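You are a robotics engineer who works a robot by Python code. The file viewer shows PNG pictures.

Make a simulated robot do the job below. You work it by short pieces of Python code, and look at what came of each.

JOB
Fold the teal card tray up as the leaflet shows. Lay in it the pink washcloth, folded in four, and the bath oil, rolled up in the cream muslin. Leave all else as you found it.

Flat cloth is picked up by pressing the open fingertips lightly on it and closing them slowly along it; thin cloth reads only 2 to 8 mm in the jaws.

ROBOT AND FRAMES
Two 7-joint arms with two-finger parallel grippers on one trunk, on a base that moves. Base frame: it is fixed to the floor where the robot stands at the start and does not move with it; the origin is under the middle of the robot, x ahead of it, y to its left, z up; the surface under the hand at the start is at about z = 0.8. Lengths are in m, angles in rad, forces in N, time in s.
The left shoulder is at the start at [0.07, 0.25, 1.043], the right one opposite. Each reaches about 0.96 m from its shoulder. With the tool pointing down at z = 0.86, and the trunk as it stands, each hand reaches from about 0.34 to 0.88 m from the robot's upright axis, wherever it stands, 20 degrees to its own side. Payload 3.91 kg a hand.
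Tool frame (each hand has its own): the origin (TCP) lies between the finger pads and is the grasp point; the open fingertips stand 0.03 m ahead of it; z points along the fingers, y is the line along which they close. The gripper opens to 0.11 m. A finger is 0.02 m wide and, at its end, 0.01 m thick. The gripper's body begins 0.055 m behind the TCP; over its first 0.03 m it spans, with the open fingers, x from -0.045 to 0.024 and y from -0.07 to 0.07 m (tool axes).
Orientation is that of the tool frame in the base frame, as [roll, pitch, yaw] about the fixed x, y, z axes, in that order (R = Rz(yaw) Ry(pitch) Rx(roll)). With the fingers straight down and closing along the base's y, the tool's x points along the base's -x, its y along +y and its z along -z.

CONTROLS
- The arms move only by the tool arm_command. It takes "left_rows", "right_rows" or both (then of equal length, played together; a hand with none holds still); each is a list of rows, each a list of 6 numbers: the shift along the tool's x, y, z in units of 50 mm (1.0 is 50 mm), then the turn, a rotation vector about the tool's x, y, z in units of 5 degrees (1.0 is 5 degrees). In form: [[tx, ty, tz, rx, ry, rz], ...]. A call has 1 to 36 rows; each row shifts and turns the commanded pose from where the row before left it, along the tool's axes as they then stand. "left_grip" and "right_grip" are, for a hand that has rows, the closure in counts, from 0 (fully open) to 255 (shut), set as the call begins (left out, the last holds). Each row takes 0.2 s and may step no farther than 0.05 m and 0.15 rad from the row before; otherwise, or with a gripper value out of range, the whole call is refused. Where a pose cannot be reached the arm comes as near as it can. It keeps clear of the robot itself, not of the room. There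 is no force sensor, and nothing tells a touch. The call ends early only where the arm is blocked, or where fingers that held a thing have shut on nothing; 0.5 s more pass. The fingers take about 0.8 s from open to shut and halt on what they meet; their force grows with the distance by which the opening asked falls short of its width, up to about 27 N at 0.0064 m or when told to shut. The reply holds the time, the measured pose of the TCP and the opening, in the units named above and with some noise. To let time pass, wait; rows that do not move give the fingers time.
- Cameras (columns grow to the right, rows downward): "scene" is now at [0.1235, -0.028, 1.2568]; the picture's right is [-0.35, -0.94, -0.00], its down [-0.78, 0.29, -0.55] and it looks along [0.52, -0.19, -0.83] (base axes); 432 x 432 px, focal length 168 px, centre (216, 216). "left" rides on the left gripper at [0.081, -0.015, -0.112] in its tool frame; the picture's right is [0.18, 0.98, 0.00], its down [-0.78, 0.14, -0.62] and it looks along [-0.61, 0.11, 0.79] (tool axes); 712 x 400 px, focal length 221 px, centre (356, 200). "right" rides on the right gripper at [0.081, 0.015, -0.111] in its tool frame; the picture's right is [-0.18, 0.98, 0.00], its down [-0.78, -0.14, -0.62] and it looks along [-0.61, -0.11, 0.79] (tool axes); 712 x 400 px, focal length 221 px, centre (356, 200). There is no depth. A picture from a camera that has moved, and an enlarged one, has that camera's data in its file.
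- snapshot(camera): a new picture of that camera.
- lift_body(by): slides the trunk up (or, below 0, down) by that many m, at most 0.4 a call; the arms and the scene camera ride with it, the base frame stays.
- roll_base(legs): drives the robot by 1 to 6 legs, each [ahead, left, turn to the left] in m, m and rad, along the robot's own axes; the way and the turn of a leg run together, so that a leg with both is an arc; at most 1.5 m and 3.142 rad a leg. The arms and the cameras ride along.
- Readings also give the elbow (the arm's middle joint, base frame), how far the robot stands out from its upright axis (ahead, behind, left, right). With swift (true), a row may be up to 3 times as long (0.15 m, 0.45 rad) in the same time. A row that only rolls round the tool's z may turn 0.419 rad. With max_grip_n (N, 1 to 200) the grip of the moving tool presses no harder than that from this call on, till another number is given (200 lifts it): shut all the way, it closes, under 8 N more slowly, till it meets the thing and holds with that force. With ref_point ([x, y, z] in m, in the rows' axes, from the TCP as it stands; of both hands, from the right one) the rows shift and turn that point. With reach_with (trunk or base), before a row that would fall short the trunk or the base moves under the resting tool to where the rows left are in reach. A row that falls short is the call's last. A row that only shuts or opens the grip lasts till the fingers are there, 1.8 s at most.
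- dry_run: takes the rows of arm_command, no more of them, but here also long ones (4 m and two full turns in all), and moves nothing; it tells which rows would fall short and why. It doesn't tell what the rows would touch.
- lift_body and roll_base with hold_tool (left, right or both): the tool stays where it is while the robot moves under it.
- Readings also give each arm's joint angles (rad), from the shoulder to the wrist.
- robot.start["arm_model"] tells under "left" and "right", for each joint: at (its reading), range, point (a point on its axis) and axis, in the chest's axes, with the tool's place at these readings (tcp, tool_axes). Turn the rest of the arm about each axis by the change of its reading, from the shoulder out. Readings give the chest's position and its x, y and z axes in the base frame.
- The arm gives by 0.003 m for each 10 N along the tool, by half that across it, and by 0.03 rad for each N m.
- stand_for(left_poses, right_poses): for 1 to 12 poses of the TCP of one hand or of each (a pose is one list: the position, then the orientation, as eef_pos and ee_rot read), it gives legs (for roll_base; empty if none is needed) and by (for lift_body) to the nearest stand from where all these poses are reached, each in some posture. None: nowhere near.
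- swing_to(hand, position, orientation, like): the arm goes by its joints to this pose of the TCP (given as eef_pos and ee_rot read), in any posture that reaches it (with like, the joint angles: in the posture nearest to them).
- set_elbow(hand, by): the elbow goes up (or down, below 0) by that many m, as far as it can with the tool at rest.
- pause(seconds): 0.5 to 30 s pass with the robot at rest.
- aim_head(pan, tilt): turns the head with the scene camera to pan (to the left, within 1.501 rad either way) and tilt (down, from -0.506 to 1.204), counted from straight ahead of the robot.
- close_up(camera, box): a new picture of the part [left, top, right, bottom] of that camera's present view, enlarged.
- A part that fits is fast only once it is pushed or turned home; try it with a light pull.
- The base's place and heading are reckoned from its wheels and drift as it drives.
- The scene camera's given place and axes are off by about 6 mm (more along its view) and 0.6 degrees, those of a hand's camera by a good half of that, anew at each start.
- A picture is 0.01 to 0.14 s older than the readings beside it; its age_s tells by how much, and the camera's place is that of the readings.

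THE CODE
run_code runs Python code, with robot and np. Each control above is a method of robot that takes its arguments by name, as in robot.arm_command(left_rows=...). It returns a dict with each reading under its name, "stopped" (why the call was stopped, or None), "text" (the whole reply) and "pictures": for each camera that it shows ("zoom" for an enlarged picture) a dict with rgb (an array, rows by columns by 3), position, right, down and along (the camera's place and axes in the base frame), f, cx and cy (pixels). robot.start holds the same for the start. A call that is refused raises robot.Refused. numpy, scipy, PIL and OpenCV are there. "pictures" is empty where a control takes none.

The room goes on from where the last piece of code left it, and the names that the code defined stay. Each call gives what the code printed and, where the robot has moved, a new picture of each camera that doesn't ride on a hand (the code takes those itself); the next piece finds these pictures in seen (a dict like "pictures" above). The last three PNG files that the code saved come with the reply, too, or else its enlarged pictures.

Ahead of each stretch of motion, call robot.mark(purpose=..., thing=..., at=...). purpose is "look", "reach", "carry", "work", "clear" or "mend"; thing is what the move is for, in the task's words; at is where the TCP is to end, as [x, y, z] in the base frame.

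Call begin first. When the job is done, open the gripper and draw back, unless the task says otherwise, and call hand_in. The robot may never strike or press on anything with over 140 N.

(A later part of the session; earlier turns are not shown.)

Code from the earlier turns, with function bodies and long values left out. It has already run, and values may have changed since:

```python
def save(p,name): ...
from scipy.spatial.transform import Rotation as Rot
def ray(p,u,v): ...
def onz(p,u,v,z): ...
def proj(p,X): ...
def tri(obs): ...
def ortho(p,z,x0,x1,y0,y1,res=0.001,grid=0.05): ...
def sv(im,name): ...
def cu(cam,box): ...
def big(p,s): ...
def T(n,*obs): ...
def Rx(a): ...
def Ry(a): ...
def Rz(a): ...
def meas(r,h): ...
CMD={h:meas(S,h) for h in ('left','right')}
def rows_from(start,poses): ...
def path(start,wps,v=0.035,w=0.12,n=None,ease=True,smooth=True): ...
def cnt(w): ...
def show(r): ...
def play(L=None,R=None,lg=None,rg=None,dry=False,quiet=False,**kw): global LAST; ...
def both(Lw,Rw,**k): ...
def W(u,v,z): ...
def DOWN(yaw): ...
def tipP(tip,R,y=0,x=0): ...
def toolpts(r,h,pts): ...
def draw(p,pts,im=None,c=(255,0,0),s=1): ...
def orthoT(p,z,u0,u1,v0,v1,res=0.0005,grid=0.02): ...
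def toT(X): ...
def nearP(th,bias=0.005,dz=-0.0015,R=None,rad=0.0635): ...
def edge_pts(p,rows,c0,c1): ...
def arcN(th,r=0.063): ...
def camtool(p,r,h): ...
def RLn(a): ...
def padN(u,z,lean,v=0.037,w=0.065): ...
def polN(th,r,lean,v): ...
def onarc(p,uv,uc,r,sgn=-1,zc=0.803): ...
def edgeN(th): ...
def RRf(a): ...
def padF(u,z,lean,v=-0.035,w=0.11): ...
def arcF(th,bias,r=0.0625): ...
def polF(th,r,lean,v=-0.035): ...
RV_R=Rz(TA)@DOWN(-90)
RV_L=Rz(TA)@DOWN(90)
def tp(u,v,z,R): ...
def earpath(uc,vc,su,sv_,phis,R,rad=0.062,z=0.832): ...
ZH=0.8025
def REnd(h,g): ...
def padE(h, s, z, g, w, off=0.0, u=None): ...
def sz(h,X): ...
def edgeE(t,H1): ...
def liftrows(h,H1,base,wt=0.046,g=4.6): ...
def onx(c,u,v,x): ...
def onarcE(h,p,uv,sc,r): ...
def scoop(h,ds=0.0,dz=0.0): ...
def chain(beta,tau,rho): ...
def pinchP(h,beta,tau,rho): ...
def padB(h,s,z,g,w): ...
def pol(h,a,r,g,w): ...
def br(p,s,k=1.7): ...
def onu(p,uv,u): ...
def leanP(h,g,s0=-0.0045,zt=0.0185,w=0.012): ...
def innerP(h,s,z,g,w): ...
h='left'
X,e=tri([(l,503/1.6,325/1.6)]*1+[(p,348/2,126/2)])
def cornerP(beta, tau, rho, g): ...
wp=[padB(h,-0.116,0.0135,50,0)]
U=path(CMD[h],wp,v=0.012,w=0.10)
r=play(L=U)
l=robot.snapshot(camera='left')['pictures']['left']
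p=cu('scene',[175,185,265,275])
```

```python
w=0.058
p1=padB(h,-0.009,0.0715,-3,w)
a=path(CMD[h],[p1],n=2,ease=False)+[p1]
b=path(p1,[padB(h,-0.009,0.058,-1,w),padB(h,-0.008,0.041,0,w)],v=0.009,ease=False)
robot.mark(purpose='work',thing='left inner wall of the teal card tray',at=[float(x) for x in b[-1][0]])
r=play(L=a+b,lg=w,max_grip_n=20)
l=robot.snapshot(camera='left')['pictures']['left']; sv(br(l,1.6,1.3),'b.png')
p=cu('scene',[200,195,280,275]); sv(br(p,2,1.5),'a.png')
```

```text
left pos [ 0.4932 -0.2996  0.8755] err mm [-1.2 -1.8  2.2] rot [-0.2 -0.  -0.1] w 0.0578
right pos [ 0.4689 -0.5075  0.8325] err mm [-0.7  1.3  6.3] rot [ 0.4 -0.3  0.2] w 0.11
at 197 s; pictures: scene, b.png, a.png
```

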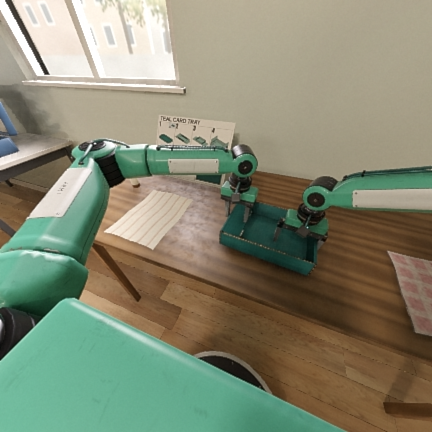

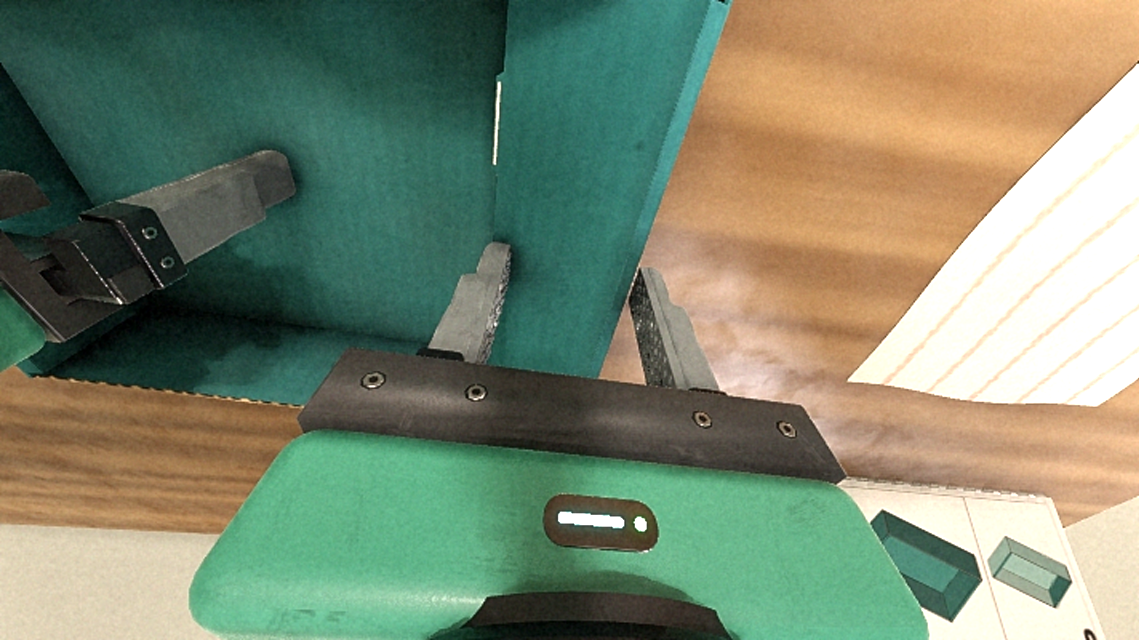

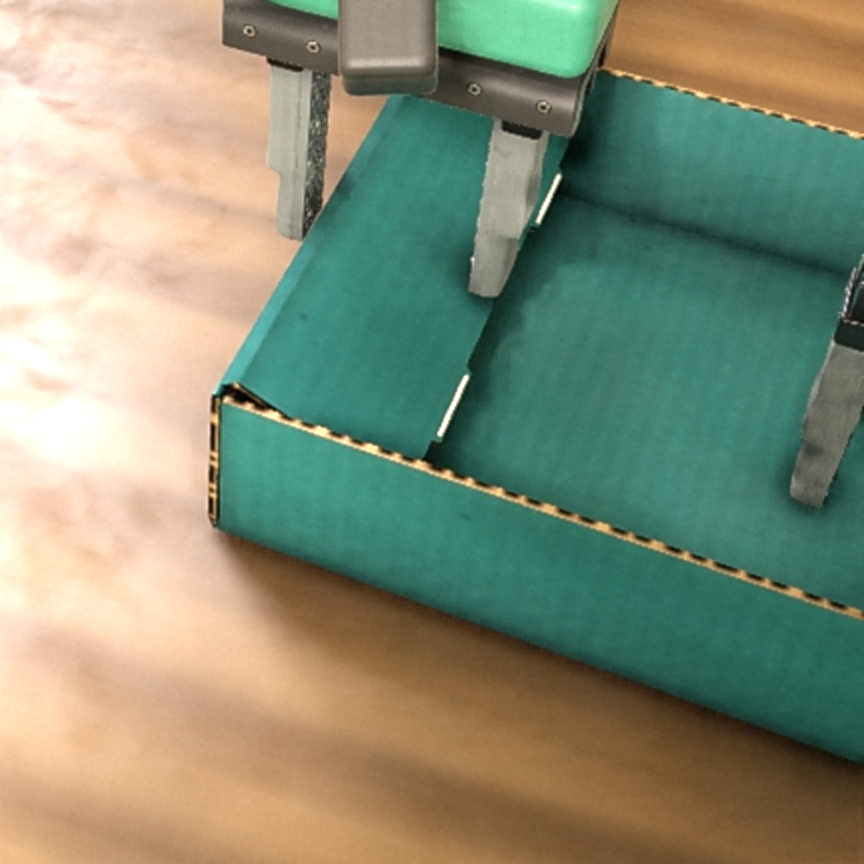

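```python
w=0.036
a=path(CMD[h],[padB(h,-0.003,0.034,-1,w),padB(h,-0.002,0.019,-2,w),padB(h,-0.002,0.0065,-3,w)],v=0.008,ease=False)
robot.mark(purpose='work',thing='left inner wall of the teal card tray',at=[float(x) for x in a[-1][0]])
r=play(L=a,lg=w,max_grip_n=20)
l=robot.snapshot(camera='left')['pictures']['left']; sv(br(l,1.6,1.5),'b.png')
p=cu('scene',[200,195,280,275]); sv(br(p,2,1.6),'a.png')
print(np.round([sz(h,x) for x in toolpts(r,h,[[0,r['left_width']/2,0.03],[0,-r['left_width']/2,0.03]])],4))
```

```text
time: 199.8
left_eef_pos: [0.4944, -0.2943, 0.8391]
left_ee_rot: [3.103, -0.002, 3.023]
left_width: 0.0362
left_joint angles: [1.66, 0.555, -1.705, 1.742, 1.611, -1.506, 1.1]
left_elbow: [0.3439, 0.0368, 1.066]
right_eef_pos: [0.4698, -0.5079, 0.8328]
right_ee_rot: [3.122, 0.004, 3.026]
right_width: 0.11
right_joint angles: [1.993, 0.429, -2.155, 1.785, 1.894, -1.103, 1.244]
right_elbow: [0.3039, -0.8079, 1.1798]
left joints allow a turn about the tool's z of: [4.014, -1.92]
trunk travel left (down, up): [-0.473, 0.467]
robot x, y, heading: [-0.091, -0.3894, -0.041]
stands out: [0.64, 0.29, 0.52, 0.48]
chest position: [-0.0888, -0.3903, 1.0374]
chest axes: [[0.9992, -0.0394, -0.004], [0.0394, 0.9992, -0.0002], [0.004, 0.0001, 1.0]]
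head pan, tilt: [0.353, 0.752]
stopped in row 5 (left hand): the held thing left the tool; the commanded pose is now the measured one
left pos [ 0.4944 -0.2943  0.8391] err mm [-0.4  0.   1.3] rot [-0.8  0.2 -0.1] w 0.0362
right pos [ 0.4698 -0.5079  0.8328] err mm [0.2 0.9 6.6] rot [ 0.4 -0.3  0.1] w 0.11
STOPPED stopped in row 5 (left hand): the held thing left the tool; the commanded pose is now the measured one
[[-0.0019  0.0073  0.0045]
 [ 0.0343  0.0059  0.0045]]
at 200 s; pictures: scene, b.png, a.png
```

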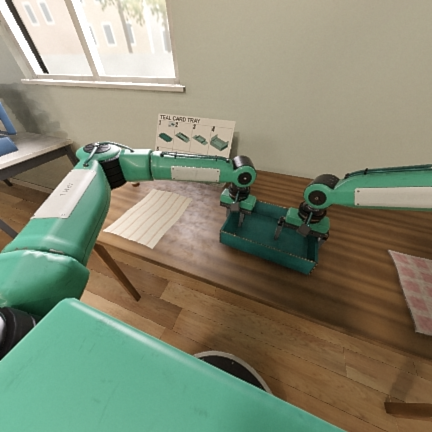

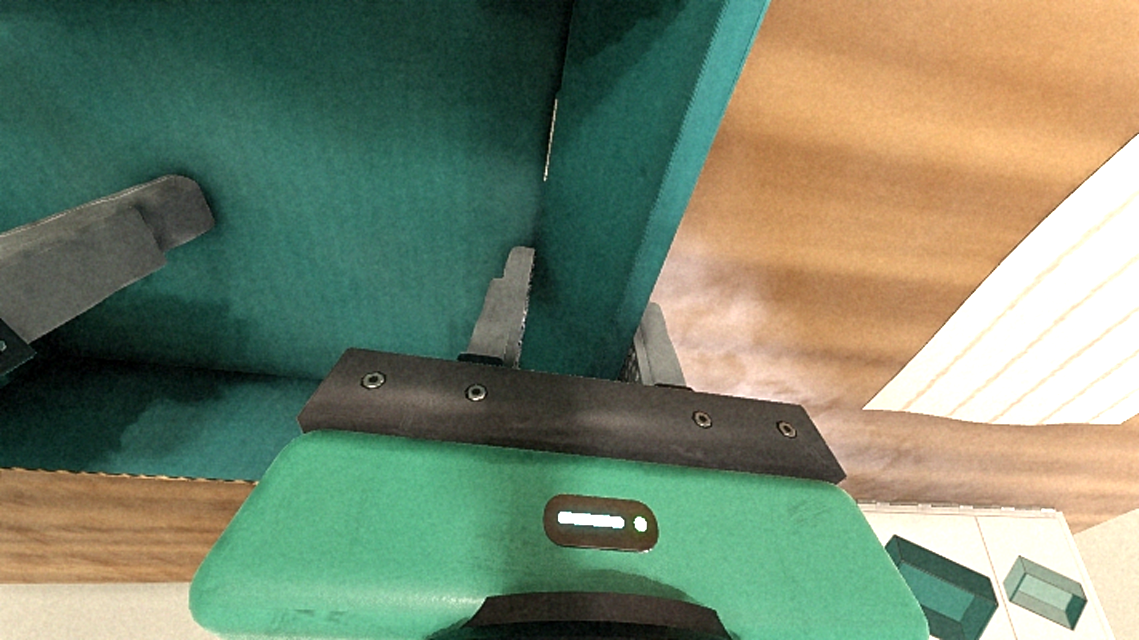

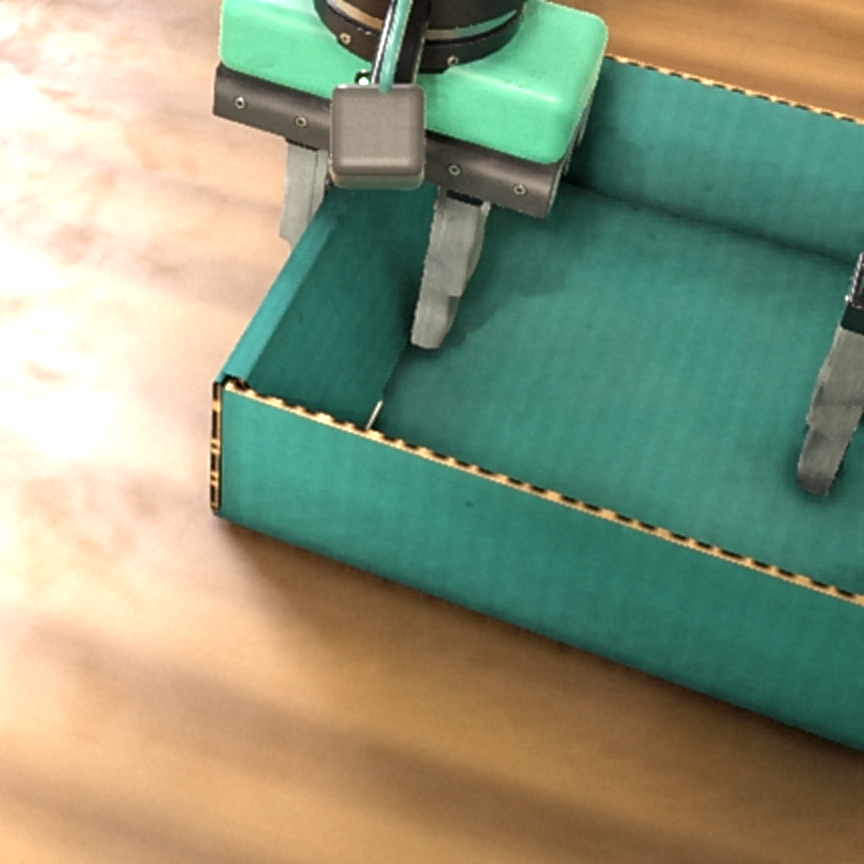

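```python
for hh in ('left','right'): CMD[hh]=meas(r,hh)
rr=[(CMD['right'][0]+np.array([0,0,-0.003]),CMD['right'][1])]
a=[padB(h,-0.002,0.0068,-2,0.026),padB(h,-0.002,0.007,0,0.021),padB(h,-0.002,0.007,3,0.018),padB(h,-0.002,0.007,6,0.016),padB(h,-0.002,0.007,9,0.015),padB(h,-0.002,0.007,9,0.015)]
robot.mark(purpose='work',thing='left inner wall of the teal card tray',at=[float(x) for x in a[-1][0]])
r=play(L=a,R=rr,lg=0.0,max_grip_n=200)
def tips(r): print(np.round([sz(h,x) for x in toolpts(r,h,[[0,r['left_width']/2,0.03],[0,-r['left_width']/2,0.03]])],4))
tips(r)
l=robot.snapshot(camera='left')['pictures']['left']; sv(br(l,1.6,1.8),'b.png')
p=cu('scene',[200,195,280,275]); sv(br(p,2,1.6),'a.png')
```

```text
left pos [ 0.4956 -0.2793  0.84  ] err mm [-1.2 -1.7 -0.1] rot [ 2.7 -0.3 -0.1] w 0.0135
right pos [ 0.4703 -0.5071  0.8338] err mm [0.5 0.8 4. ] rot [ 0.9 -0.4  0.1] w 0.11
[[-0.0011  0.0069  0.004 ]
 [ 0.0123  0.0084  0.004 ]]
at 201 s; pictures: scene, b.png, a.png
```

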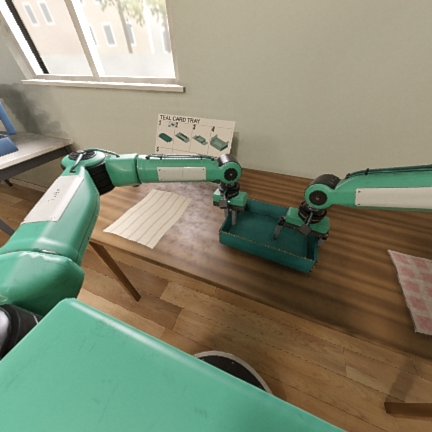

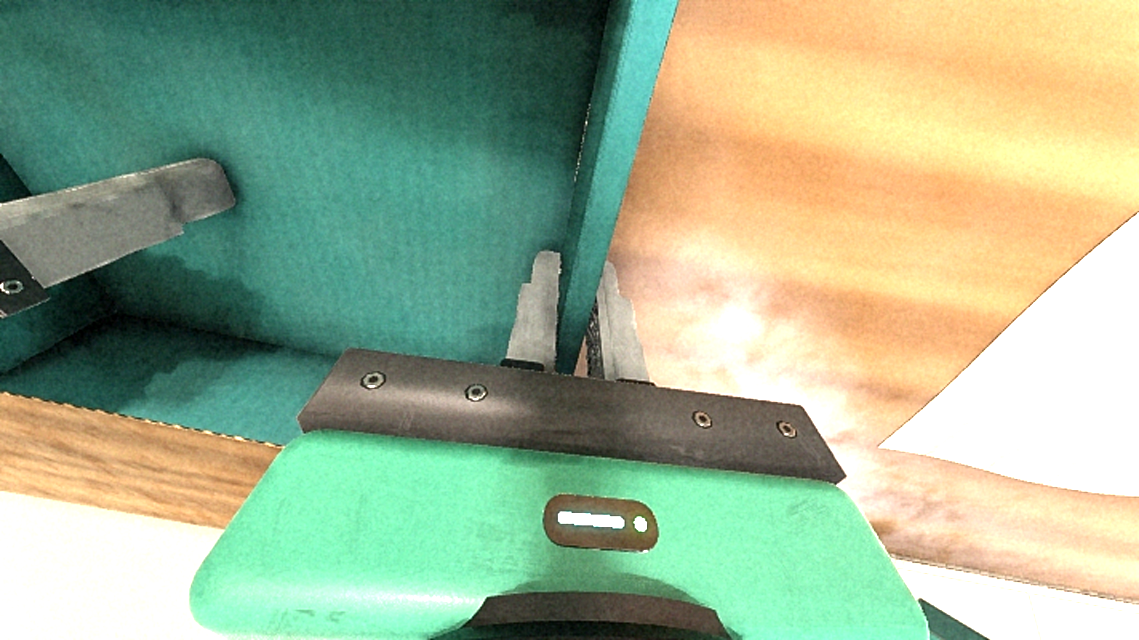

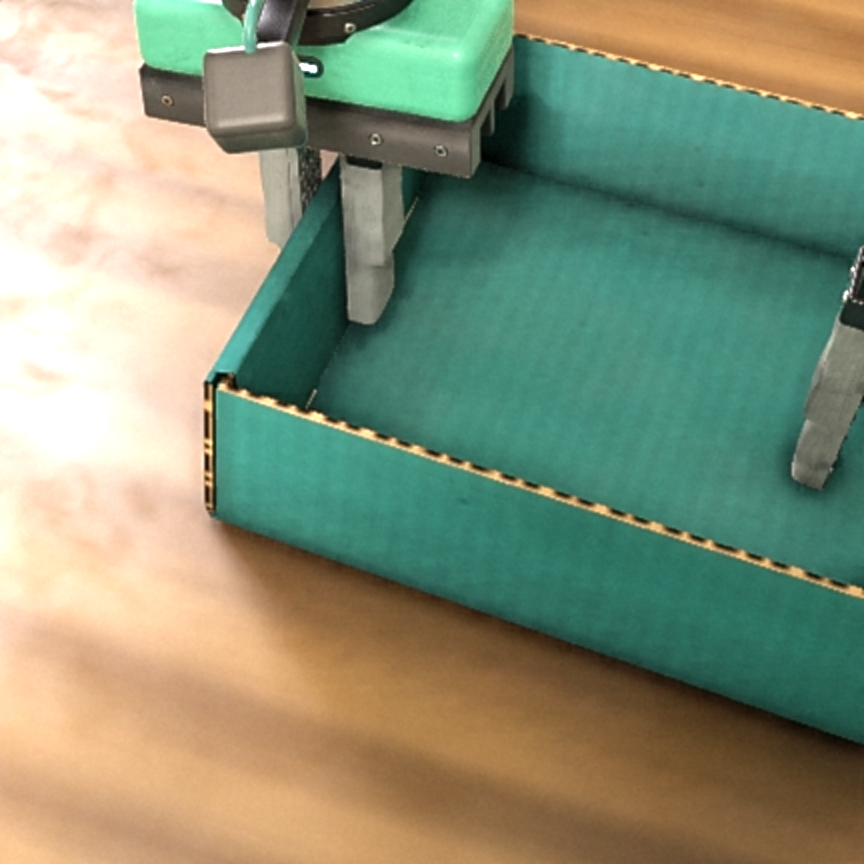

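```python
a=[padB(h,-0.002,0.0072,5,0.013),padB(h,-0.002,0.0074,1,0.012),padB(h,-0.002,0.0075,-2,0.011),padB(h,-0.002,0.0075,-2,0.010)]
robot.mark(purpose='work',thing='left inner wall of the teal card tray',at=[float(x) for x in a[-1][0]])
r=play(L=a)
tips(r)
l=robot.snapshot(camera='left')['pictures']['left']; sv(br(l,1.6,1.8),'b.png')
p=cu('scene',[210,205,265,260]); sv(br(p,2,1.8),'a.png')
```

```text
left pos [ 0.4964 -0.2796  0.8402] err mm [-0.   1.3  0.6] rot [-1.   0.  -0.1] w 0.009
right pos [ 0.4701 -0.5069  0.8327] err mm [0.3 1.  2.9] rot [ 0.  -0.3  0.1] w 0.1095
[[-0.0025  0.0078  0.0049]
 [ 0.0065  0.0076  0.0049]]
at 203 s; pictures: scene, b.png, a.png
```

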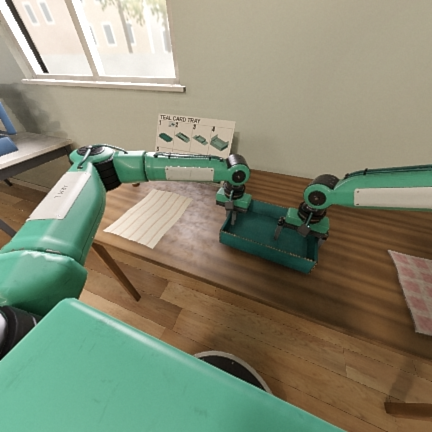

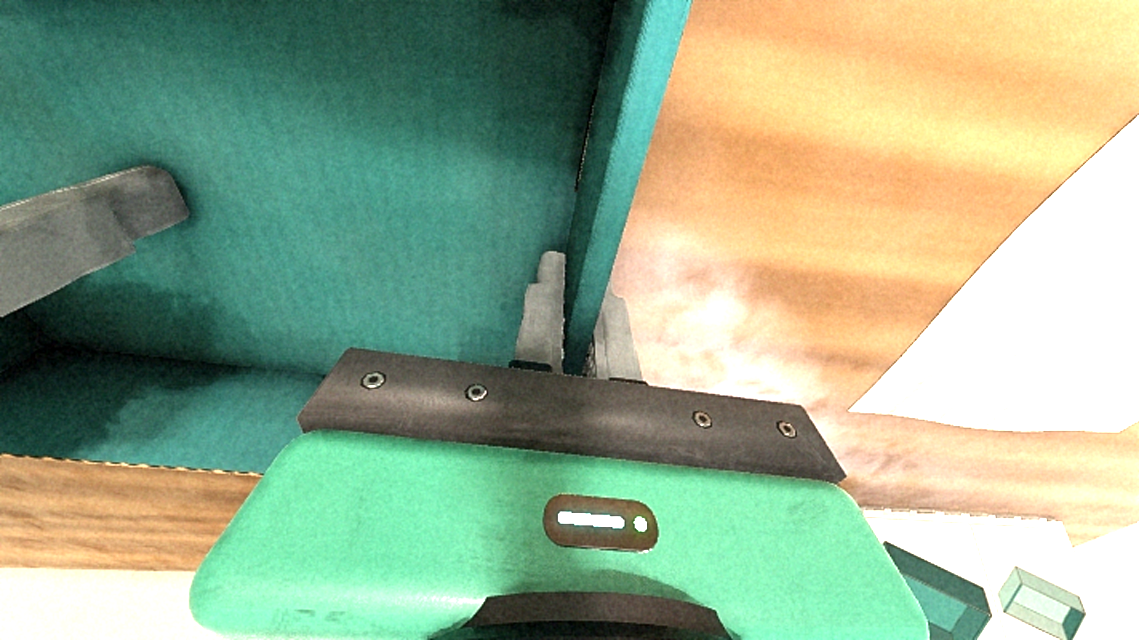

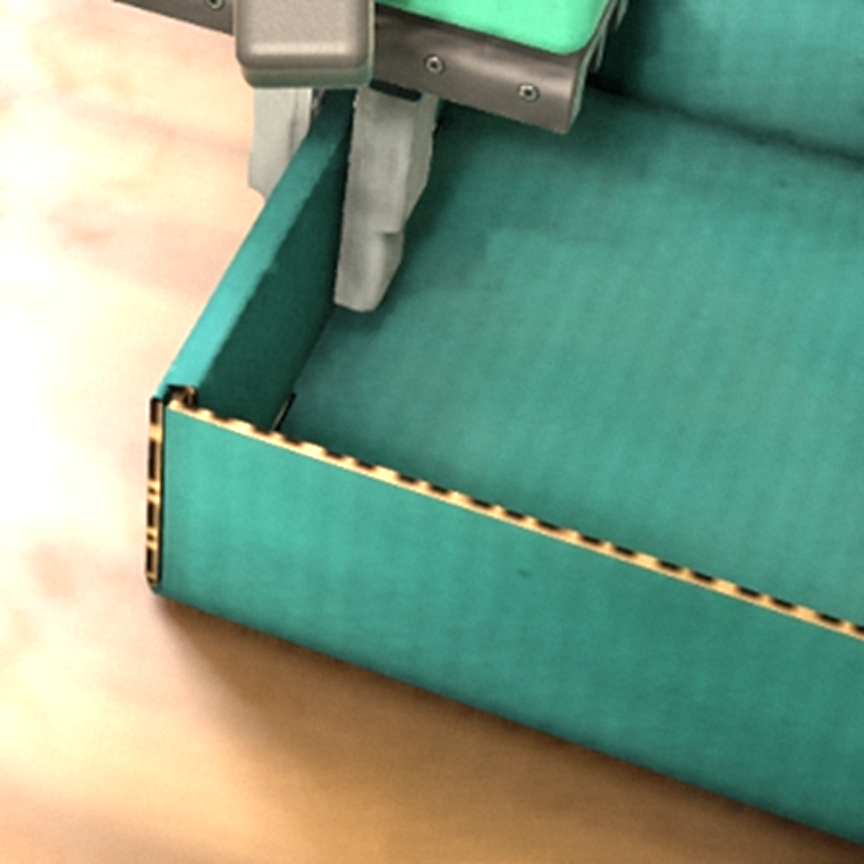

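```python
a=path(CMD[h],[padB(h,-0.0025,-0.001,-2,0.009)],n=3,ease=False)
robot.mark(purpose='work',thing='tabs of the left inner wall of the teal card tray',at=[float(x) for x in a[-1][0]])
r=play(L=a,lg=0.0,max_grip_n=10)
tips(r)
z=cu('left',[320,20,440,170]); sv(br(z,1.5,2.5),'b.png')
p=cu('scene',[210,205,265,260]); sv(br(p,2,1.8),'a.png')
```

```text
left pos [ 0.4964 -0.2794  0.8382] err mm [-0.1  0.5  7.1] rot [-0.9 -0.3 -0.1] w 0.0095
right pos [ 0.4701 -0.5069  0.8327] err mm [0.3 1.  2.9] rot [-0.1 -0.3  0.1] w 0.1095
[[-0.003   0.0058  0.005 ]
 [ 0.0065  0.0056  0.005 ]]
at 204 s; pictures: scene, b.png, a.png
```

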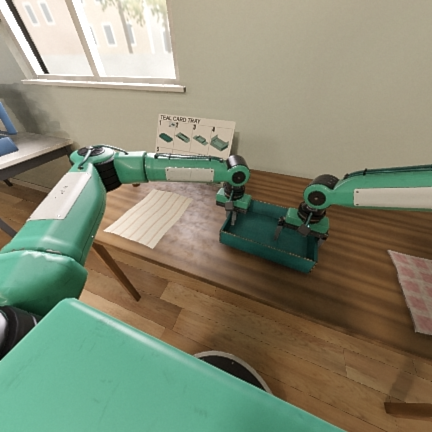

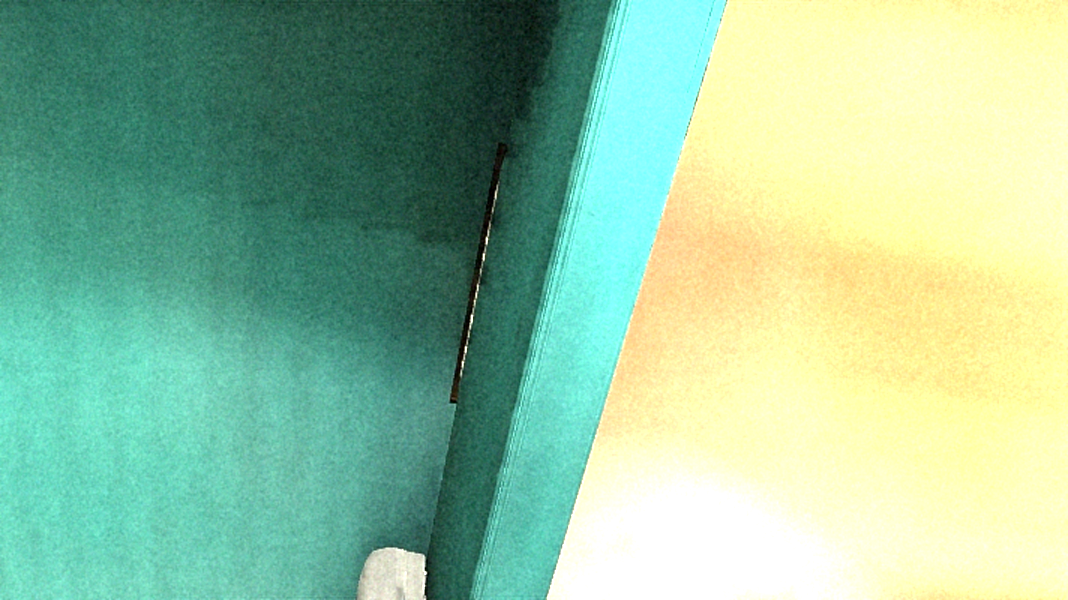

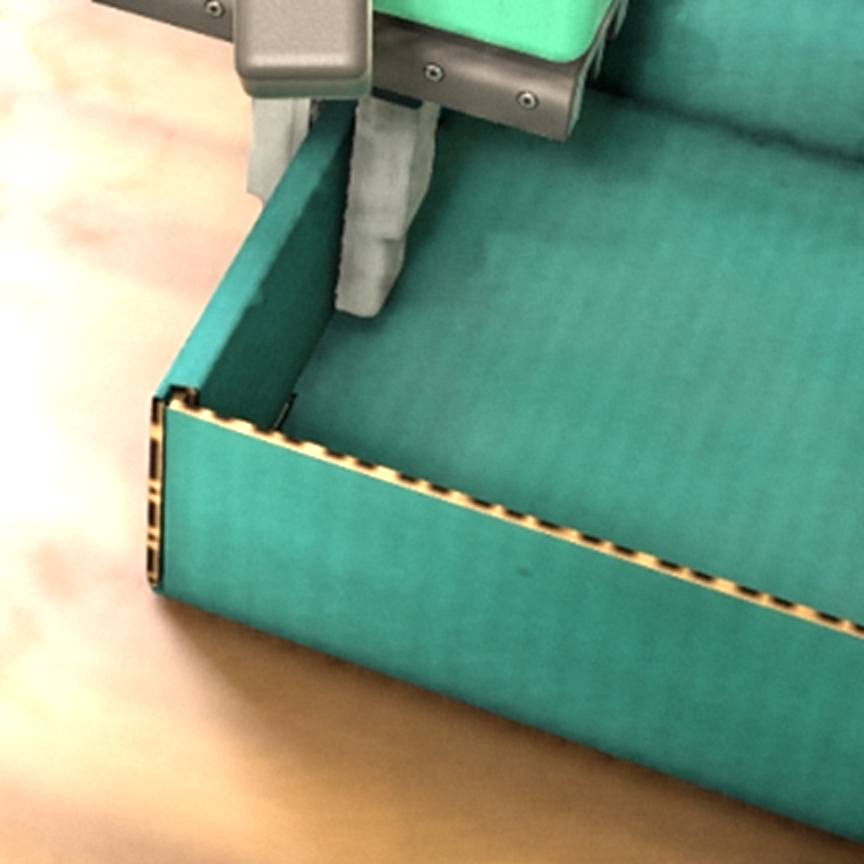

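```python
robot.mark(purpose='work',thing='top of the left end wall of the teal card tray',at=[float(x) for x in padB(h,0.004,0.054,0,0)[0]])
w=0.026
a=[padB(h,0.002-w/2,0.004,-1,w)]*2
b=path(a[-1],[padB(h,0.002-w/2,0.05,0,w),padB(h,0.004-w/2,0.074,0,w)],v=0.022)
r=play(L=a+b,lg=w,max_grip_n=20)
z=cu('left',[320,20,440,200]); sv(br(z,1.5,2.5),'b.png')
p=cu('scene',[210,205,265,260]); sv(br(p,2,1.8),'a.png')
```

```text
left pos [ 0.4956 -0.28    0.9064] err mm [-0.8  0.9  0.1] rot [ 0.2 -0.  -0.2] w 0.0255
right pos [ 0.4701 -0.5069  0.8327] err mm [0.3 1.  2.9] rot [-0.1 -0.3  0.1] w 0.1095
at 206 s; pictures: scene, b.png, a.png
```

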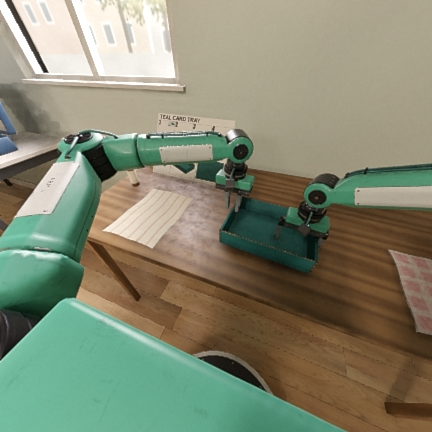

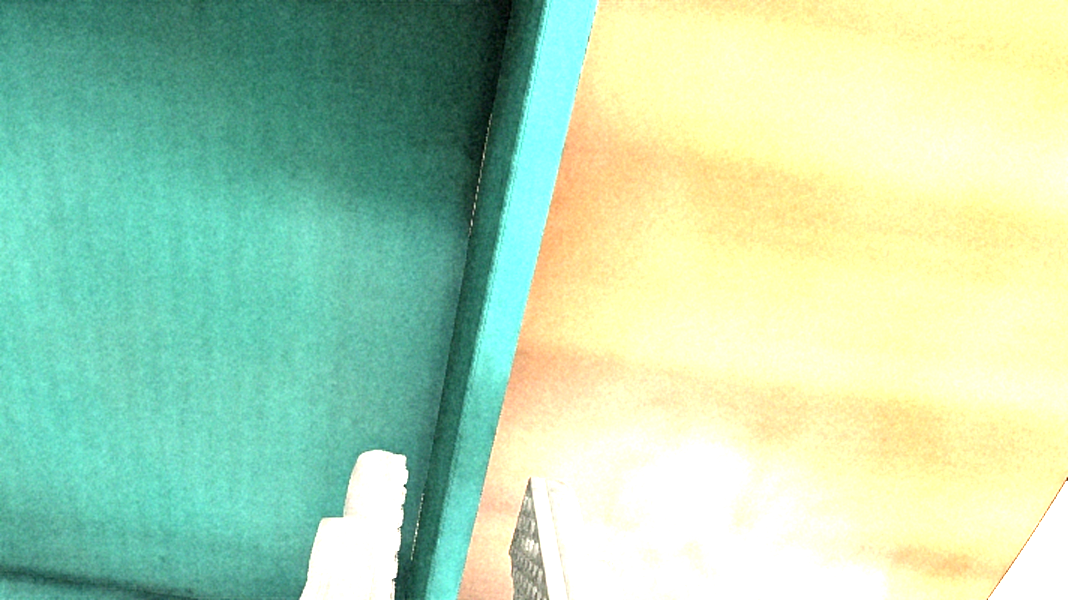

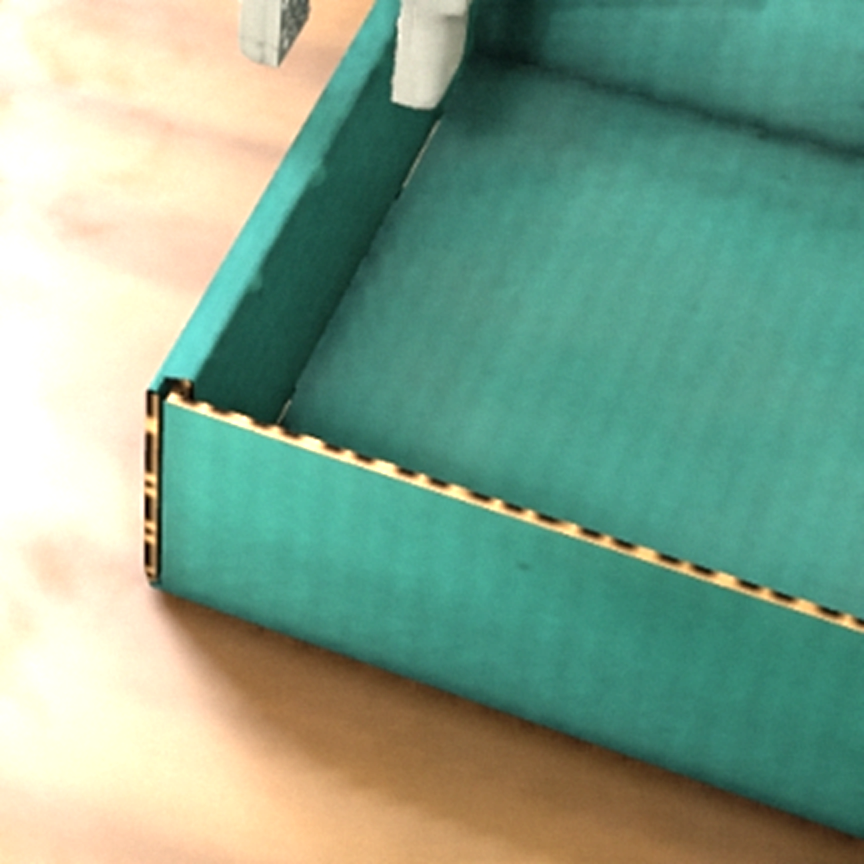

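```python
a=[padB(h,0.005,0.073,0,0)]*2
b=path(a[-1],[padB(h,0.005,0.053,0,0)],n=5,ease=False)
r=play(L=a+b,lg=0.0,max_grip_n=20)
tips(r)
p=cu('scene',[210,205,265,260]); sv(br(p,2,1.8),'a.png')
z=cu('left',[320,20,440,200]); sv(br(z,1.5,2.5),'b.png')
```

```text
left pos [ 0.4953 -0.282   0.8965] err mm [-1.  -0.1 11.2] rot [-0.1 -0.5 -0.1] w 0.0
right pos [ 0.4699 -0.5071  0.8327] err mm [0.1 0.8 2.9] rot [-0.1 -0.3  0.1] w 0.1098
[[0.005  0.064  0.0043]
 [0.005  0.064  0.0043]]
at 208 s; pictures: scene, a.png, b.png
```

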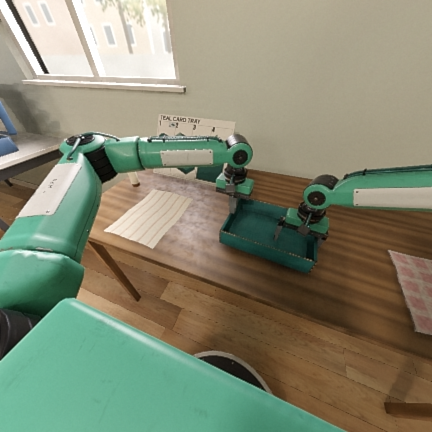

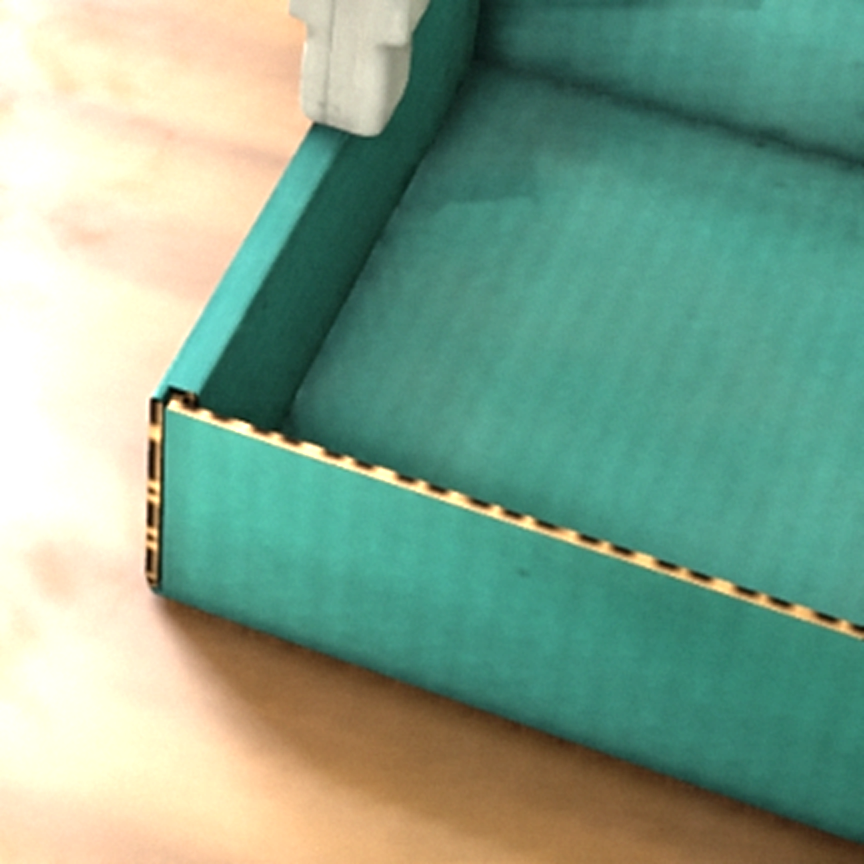

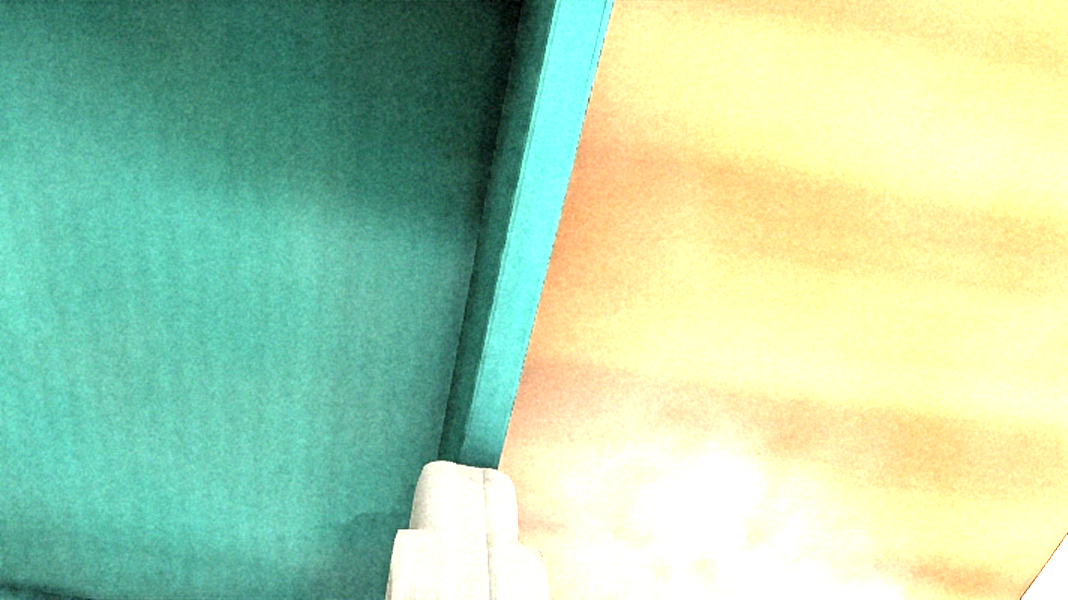

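```python
print(Rot.from_matrix(RV_L).as_euler('xyz',degrees=True),Rot.from_matrix(RV_R).as_euler('xyz',degrees=True))
for hh in ('left','right'): print(hh,[np.round(j['range'],2) for j in robot.start['arm_model'][hh]['joints']] if 'joints' in robot.start['arm_model'][hh] else robot.start['arm_model'][hh].keys())
print(r['left_joint angles'],r['right_joint angles'],r['robot x, y, heading'])
sh=np.array([0.06,0.47,0])  # emulate base move
for hh,y,yaws in (('left',-0.795,(83,)),('right',-1.01,(83,263))):
  for yaw in yaws:
    up=(CMD[hh][0]+[0,0,0.08],CMD[hh][1])
    m=(up[0]*0.5+0.5*(np.array([0.30,y,0.95])+sh),DOWN((173+yaw)/2))
    P=[up,m,(np.array([0.30,y,0.93])+sh,DOWN(yaw)),(np.array([0.29,y,0.832])+sh,DOWN(yaw)),(np.array([0.40,y,0.95])+sh,DOWN(yaw)),(np.array([0.53,y,0.845])+sh,Ry(25)@DOWN(yaw))]
    q=robot.dry_run(**{hh+'_rows':rows_from(CMD[hh],P)}); print(hh,yaw,q['text'])
```

```text
[180.    0.   83.3] [-180.     0.   -96.7]
left dict_keys(['at', 'range', 'point', 'axis', 'slides', 'tcp', 'tool_axes'])
right dict_keys(['at', 'range', 'point', 'axis', 'slides', 'tcp', 'tool_axes'])
[1.724, 0.6, -1.646, 1.747, 1.688, -1.557, 1.063] [1.99, 0.426, -2.157, 1.782, 1.887, -1.098, 1.246] [-0.091, -0.3893, -0.04]
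left 83 every row is in reach
right 83 every row is in reach
right 263 every row is in reach
at 208 s; pictures: scene
```

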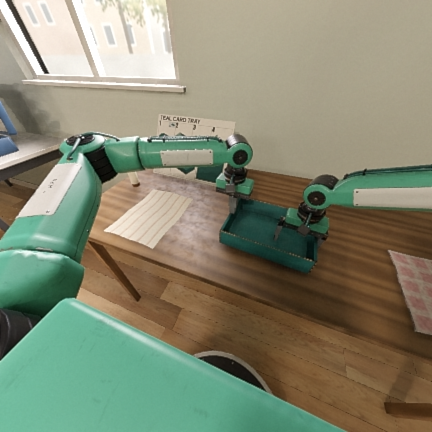

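```python
Lend=(np.array([0.40,-0.22,0.965]),DOWN(83.3)); Rend=(np.array([0.37,-0.64,0.965]),DOWN(263.3))
Lw=[(CMD['left'][0]+[0,0,0.035],CMD['left'][1]),(np.array([0.47,-0.265,0.955]),DOWN(150)),Lend]
pr=CMD['right'][0]
Rw=[(pr+[-0.0004,-0.003,0.012],CMD['right'][1]),(pr+[-0.001,-0.006,0.085],CMD['right'][1]),(np.array([0.445,-0.54,0.955]),DOWN(195)),Rend]
a,b=both(Lw,Rw,v=0.035,w=0.14)
robot.mark(purpose='clear',thing='teal card tray',at=[float(x) for x in Lend[0]])
r=play(L=a,R=b,lg=0.05)
p=cu('scene',[195,170,335,310]); sv(br(p,2,1.3),'a.png')
robot.mark(purpose='look',thing='pink washcloth and the floor beside it',at=[float(x) for x in Rend[0]])
r=robot.aim_head(pan=-0.9,tilt=0.85)
s=robot.snapshot(camera='scene')['pictures']['scene']; sv(big(s,2),'b.png')
```

```text
left pos [ 0.3994 -0.2203  0.965 ] err mm [-0.6 -0.3  0. ] rot [ 0.5 -0.3  0. ] w 0.0505
right pos [ 0.3696 -0.6402  0.9648] err mm [-0.4 -0.2 -0.2] rot [ 0.2  0.3 -0. ] w 0.11
at 214 s; pictures: scene, a.png, b.png
```

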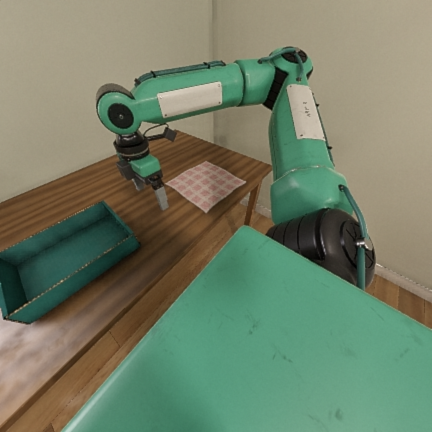

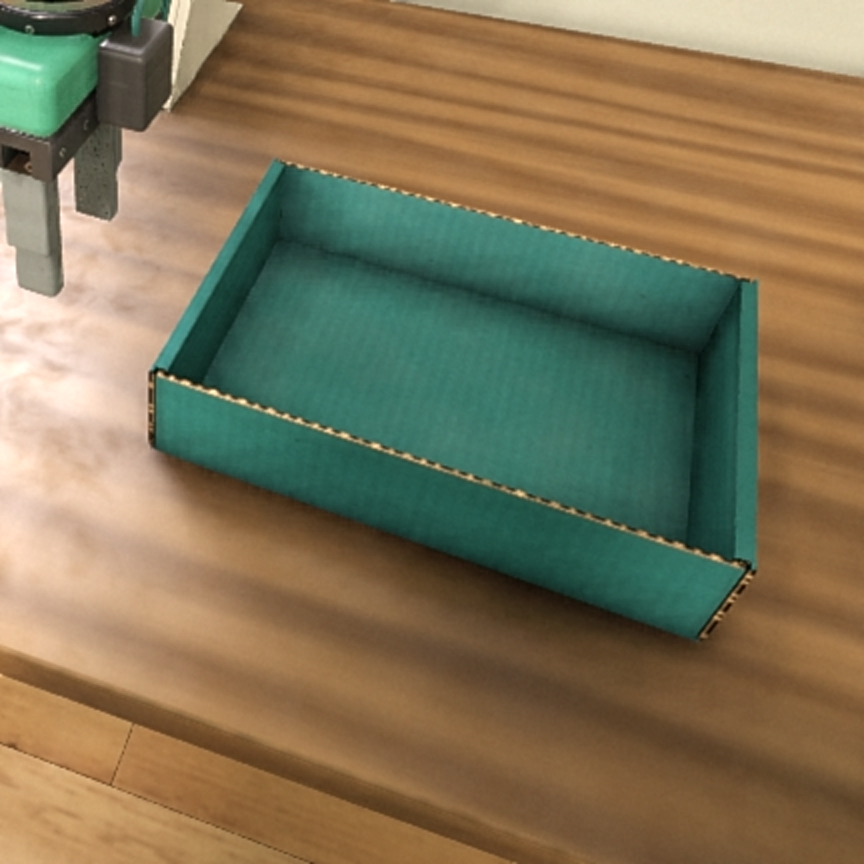

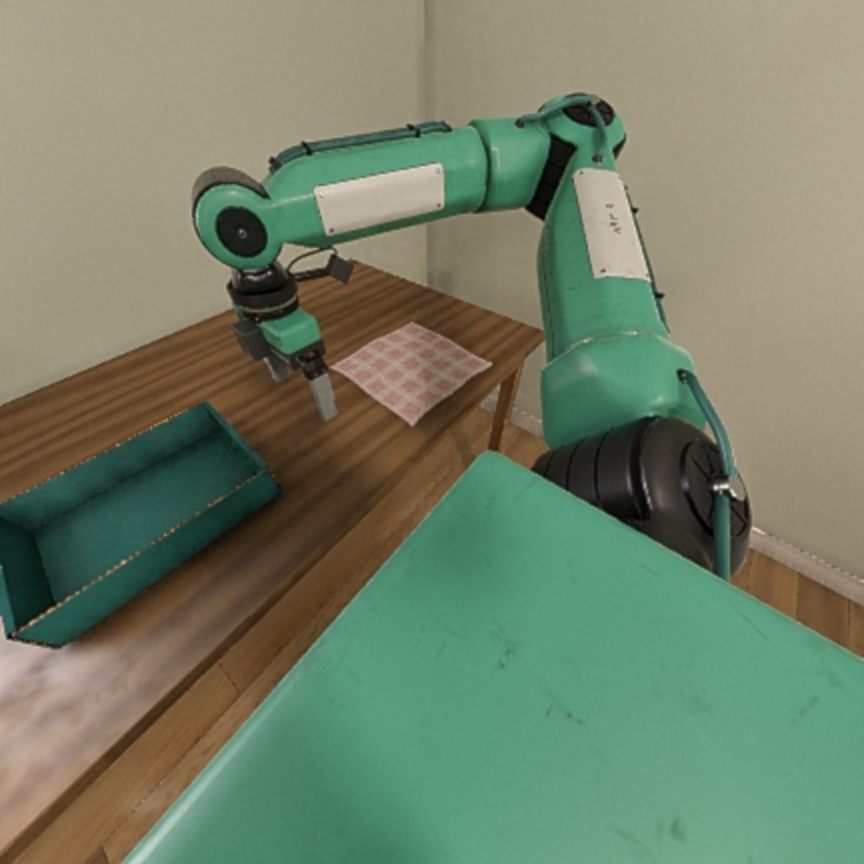

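```python
print([np.round(onz(s,u/2,v/2,0),3) for u,v in [(800,573),(860,603),(530,430),(485,408)]])
print(r['stands out'],r['right_elbow'],r['left_elbow'])
z=cu('scene',[160,145,250,235]); sv(br(z,2,1.2),'a.png')
sv(ortho(z,0.804,0.22,0.60,-1.12,-0.72,res=0.0005),'b.png')
```

```text
[array([-0.832, -1.595,  0.   ]), array([-1.001, -1.594,  0.   ]), array([ 0.27, -1.65,  0.  ]), array([ 0.531, -1.651,  0.   ])]
[0.54, 0.29, 0.6, 0.63] [0.175, -0.9572, 1.1739] [0.2788, 0.125, 1.098]
at 214 s; pictures: a.png, b.png
```

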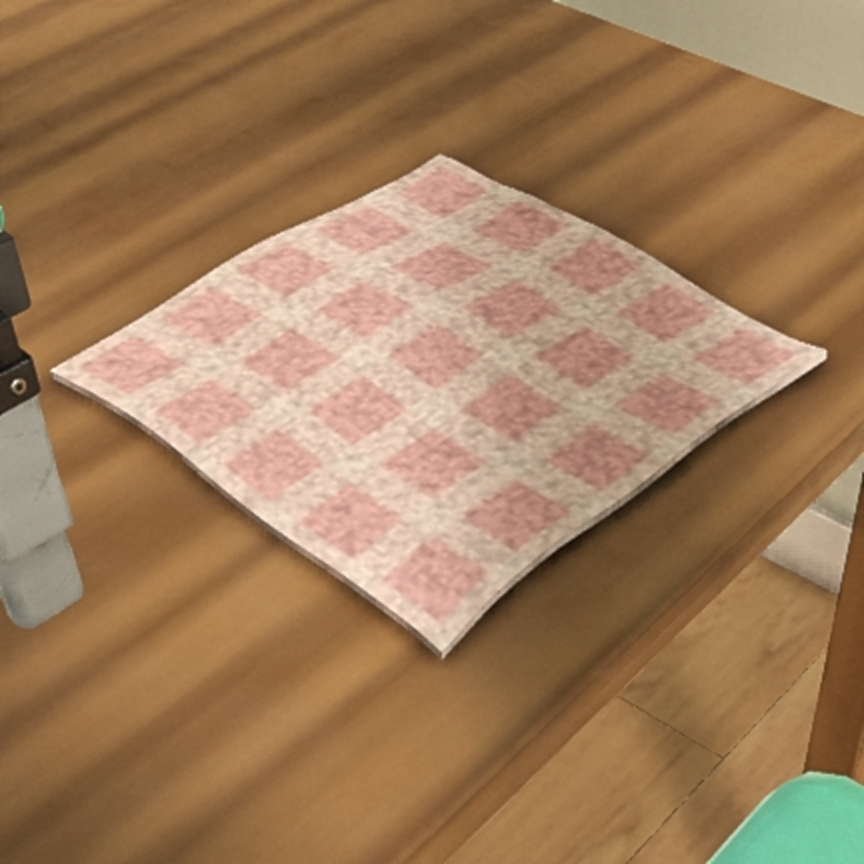

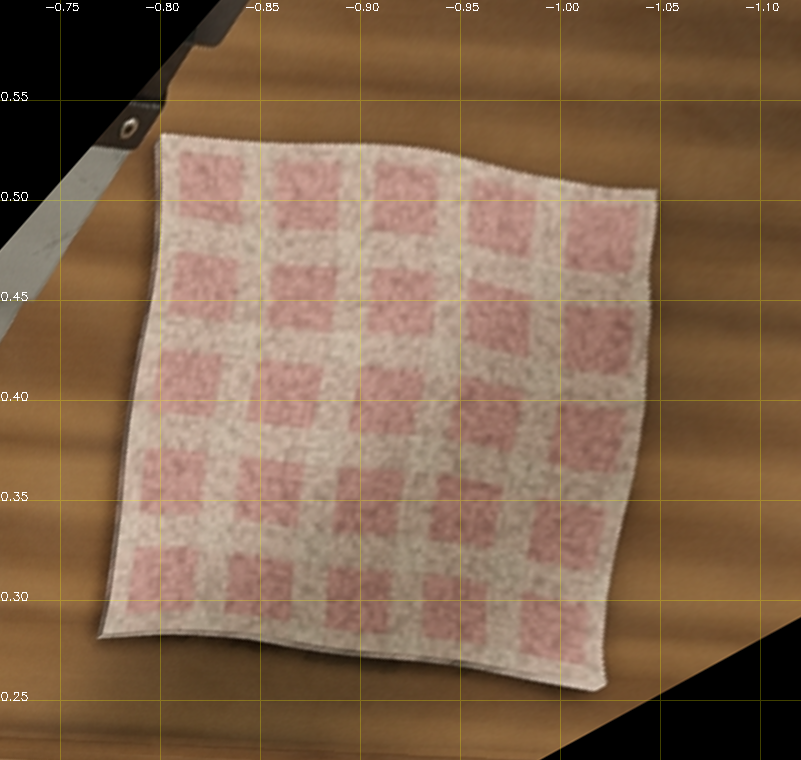

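```python
robot.mark(purpose='reach',thing='pink washcloth',at=[0.31,-1.07,0.965])
r=robot.roll_base(legs=[[-0.043,-0.432,0.0]]); print(r['stopped'],r['robot x, y, heading'])
r=robot.aim_head(pan=0.0,tilt=0.8)
for hh in ('left','right'): CMD[hh]=meas(r,hh)
print(r['left_eef_pos'],r['right_eef_pos'])
s=robot.snapshot(camera='scene')['pictures']['scene']
c=proj(s,[0.395,-0.91,0.803])[0]; print(c)
z=cu('scene',[int(c[0]-60),int(c[1]-60),int(c[0]+60),int(c[1]+60)]); sv(br(z,2,1.2),'a.png')
sv(ortho(z,0.804,0.22,0.60,-1.12,-0.72,res=0.0005),'b.png')
```

```text
None [-0.155, -0.8228, -0.047]
[0.334, -0.6564, 0.9651] [0.3013, -1.0767, 0.9644]
[232.2389937  221.76859048]
at 218 s; pictures: scene, a.png, b.png
```

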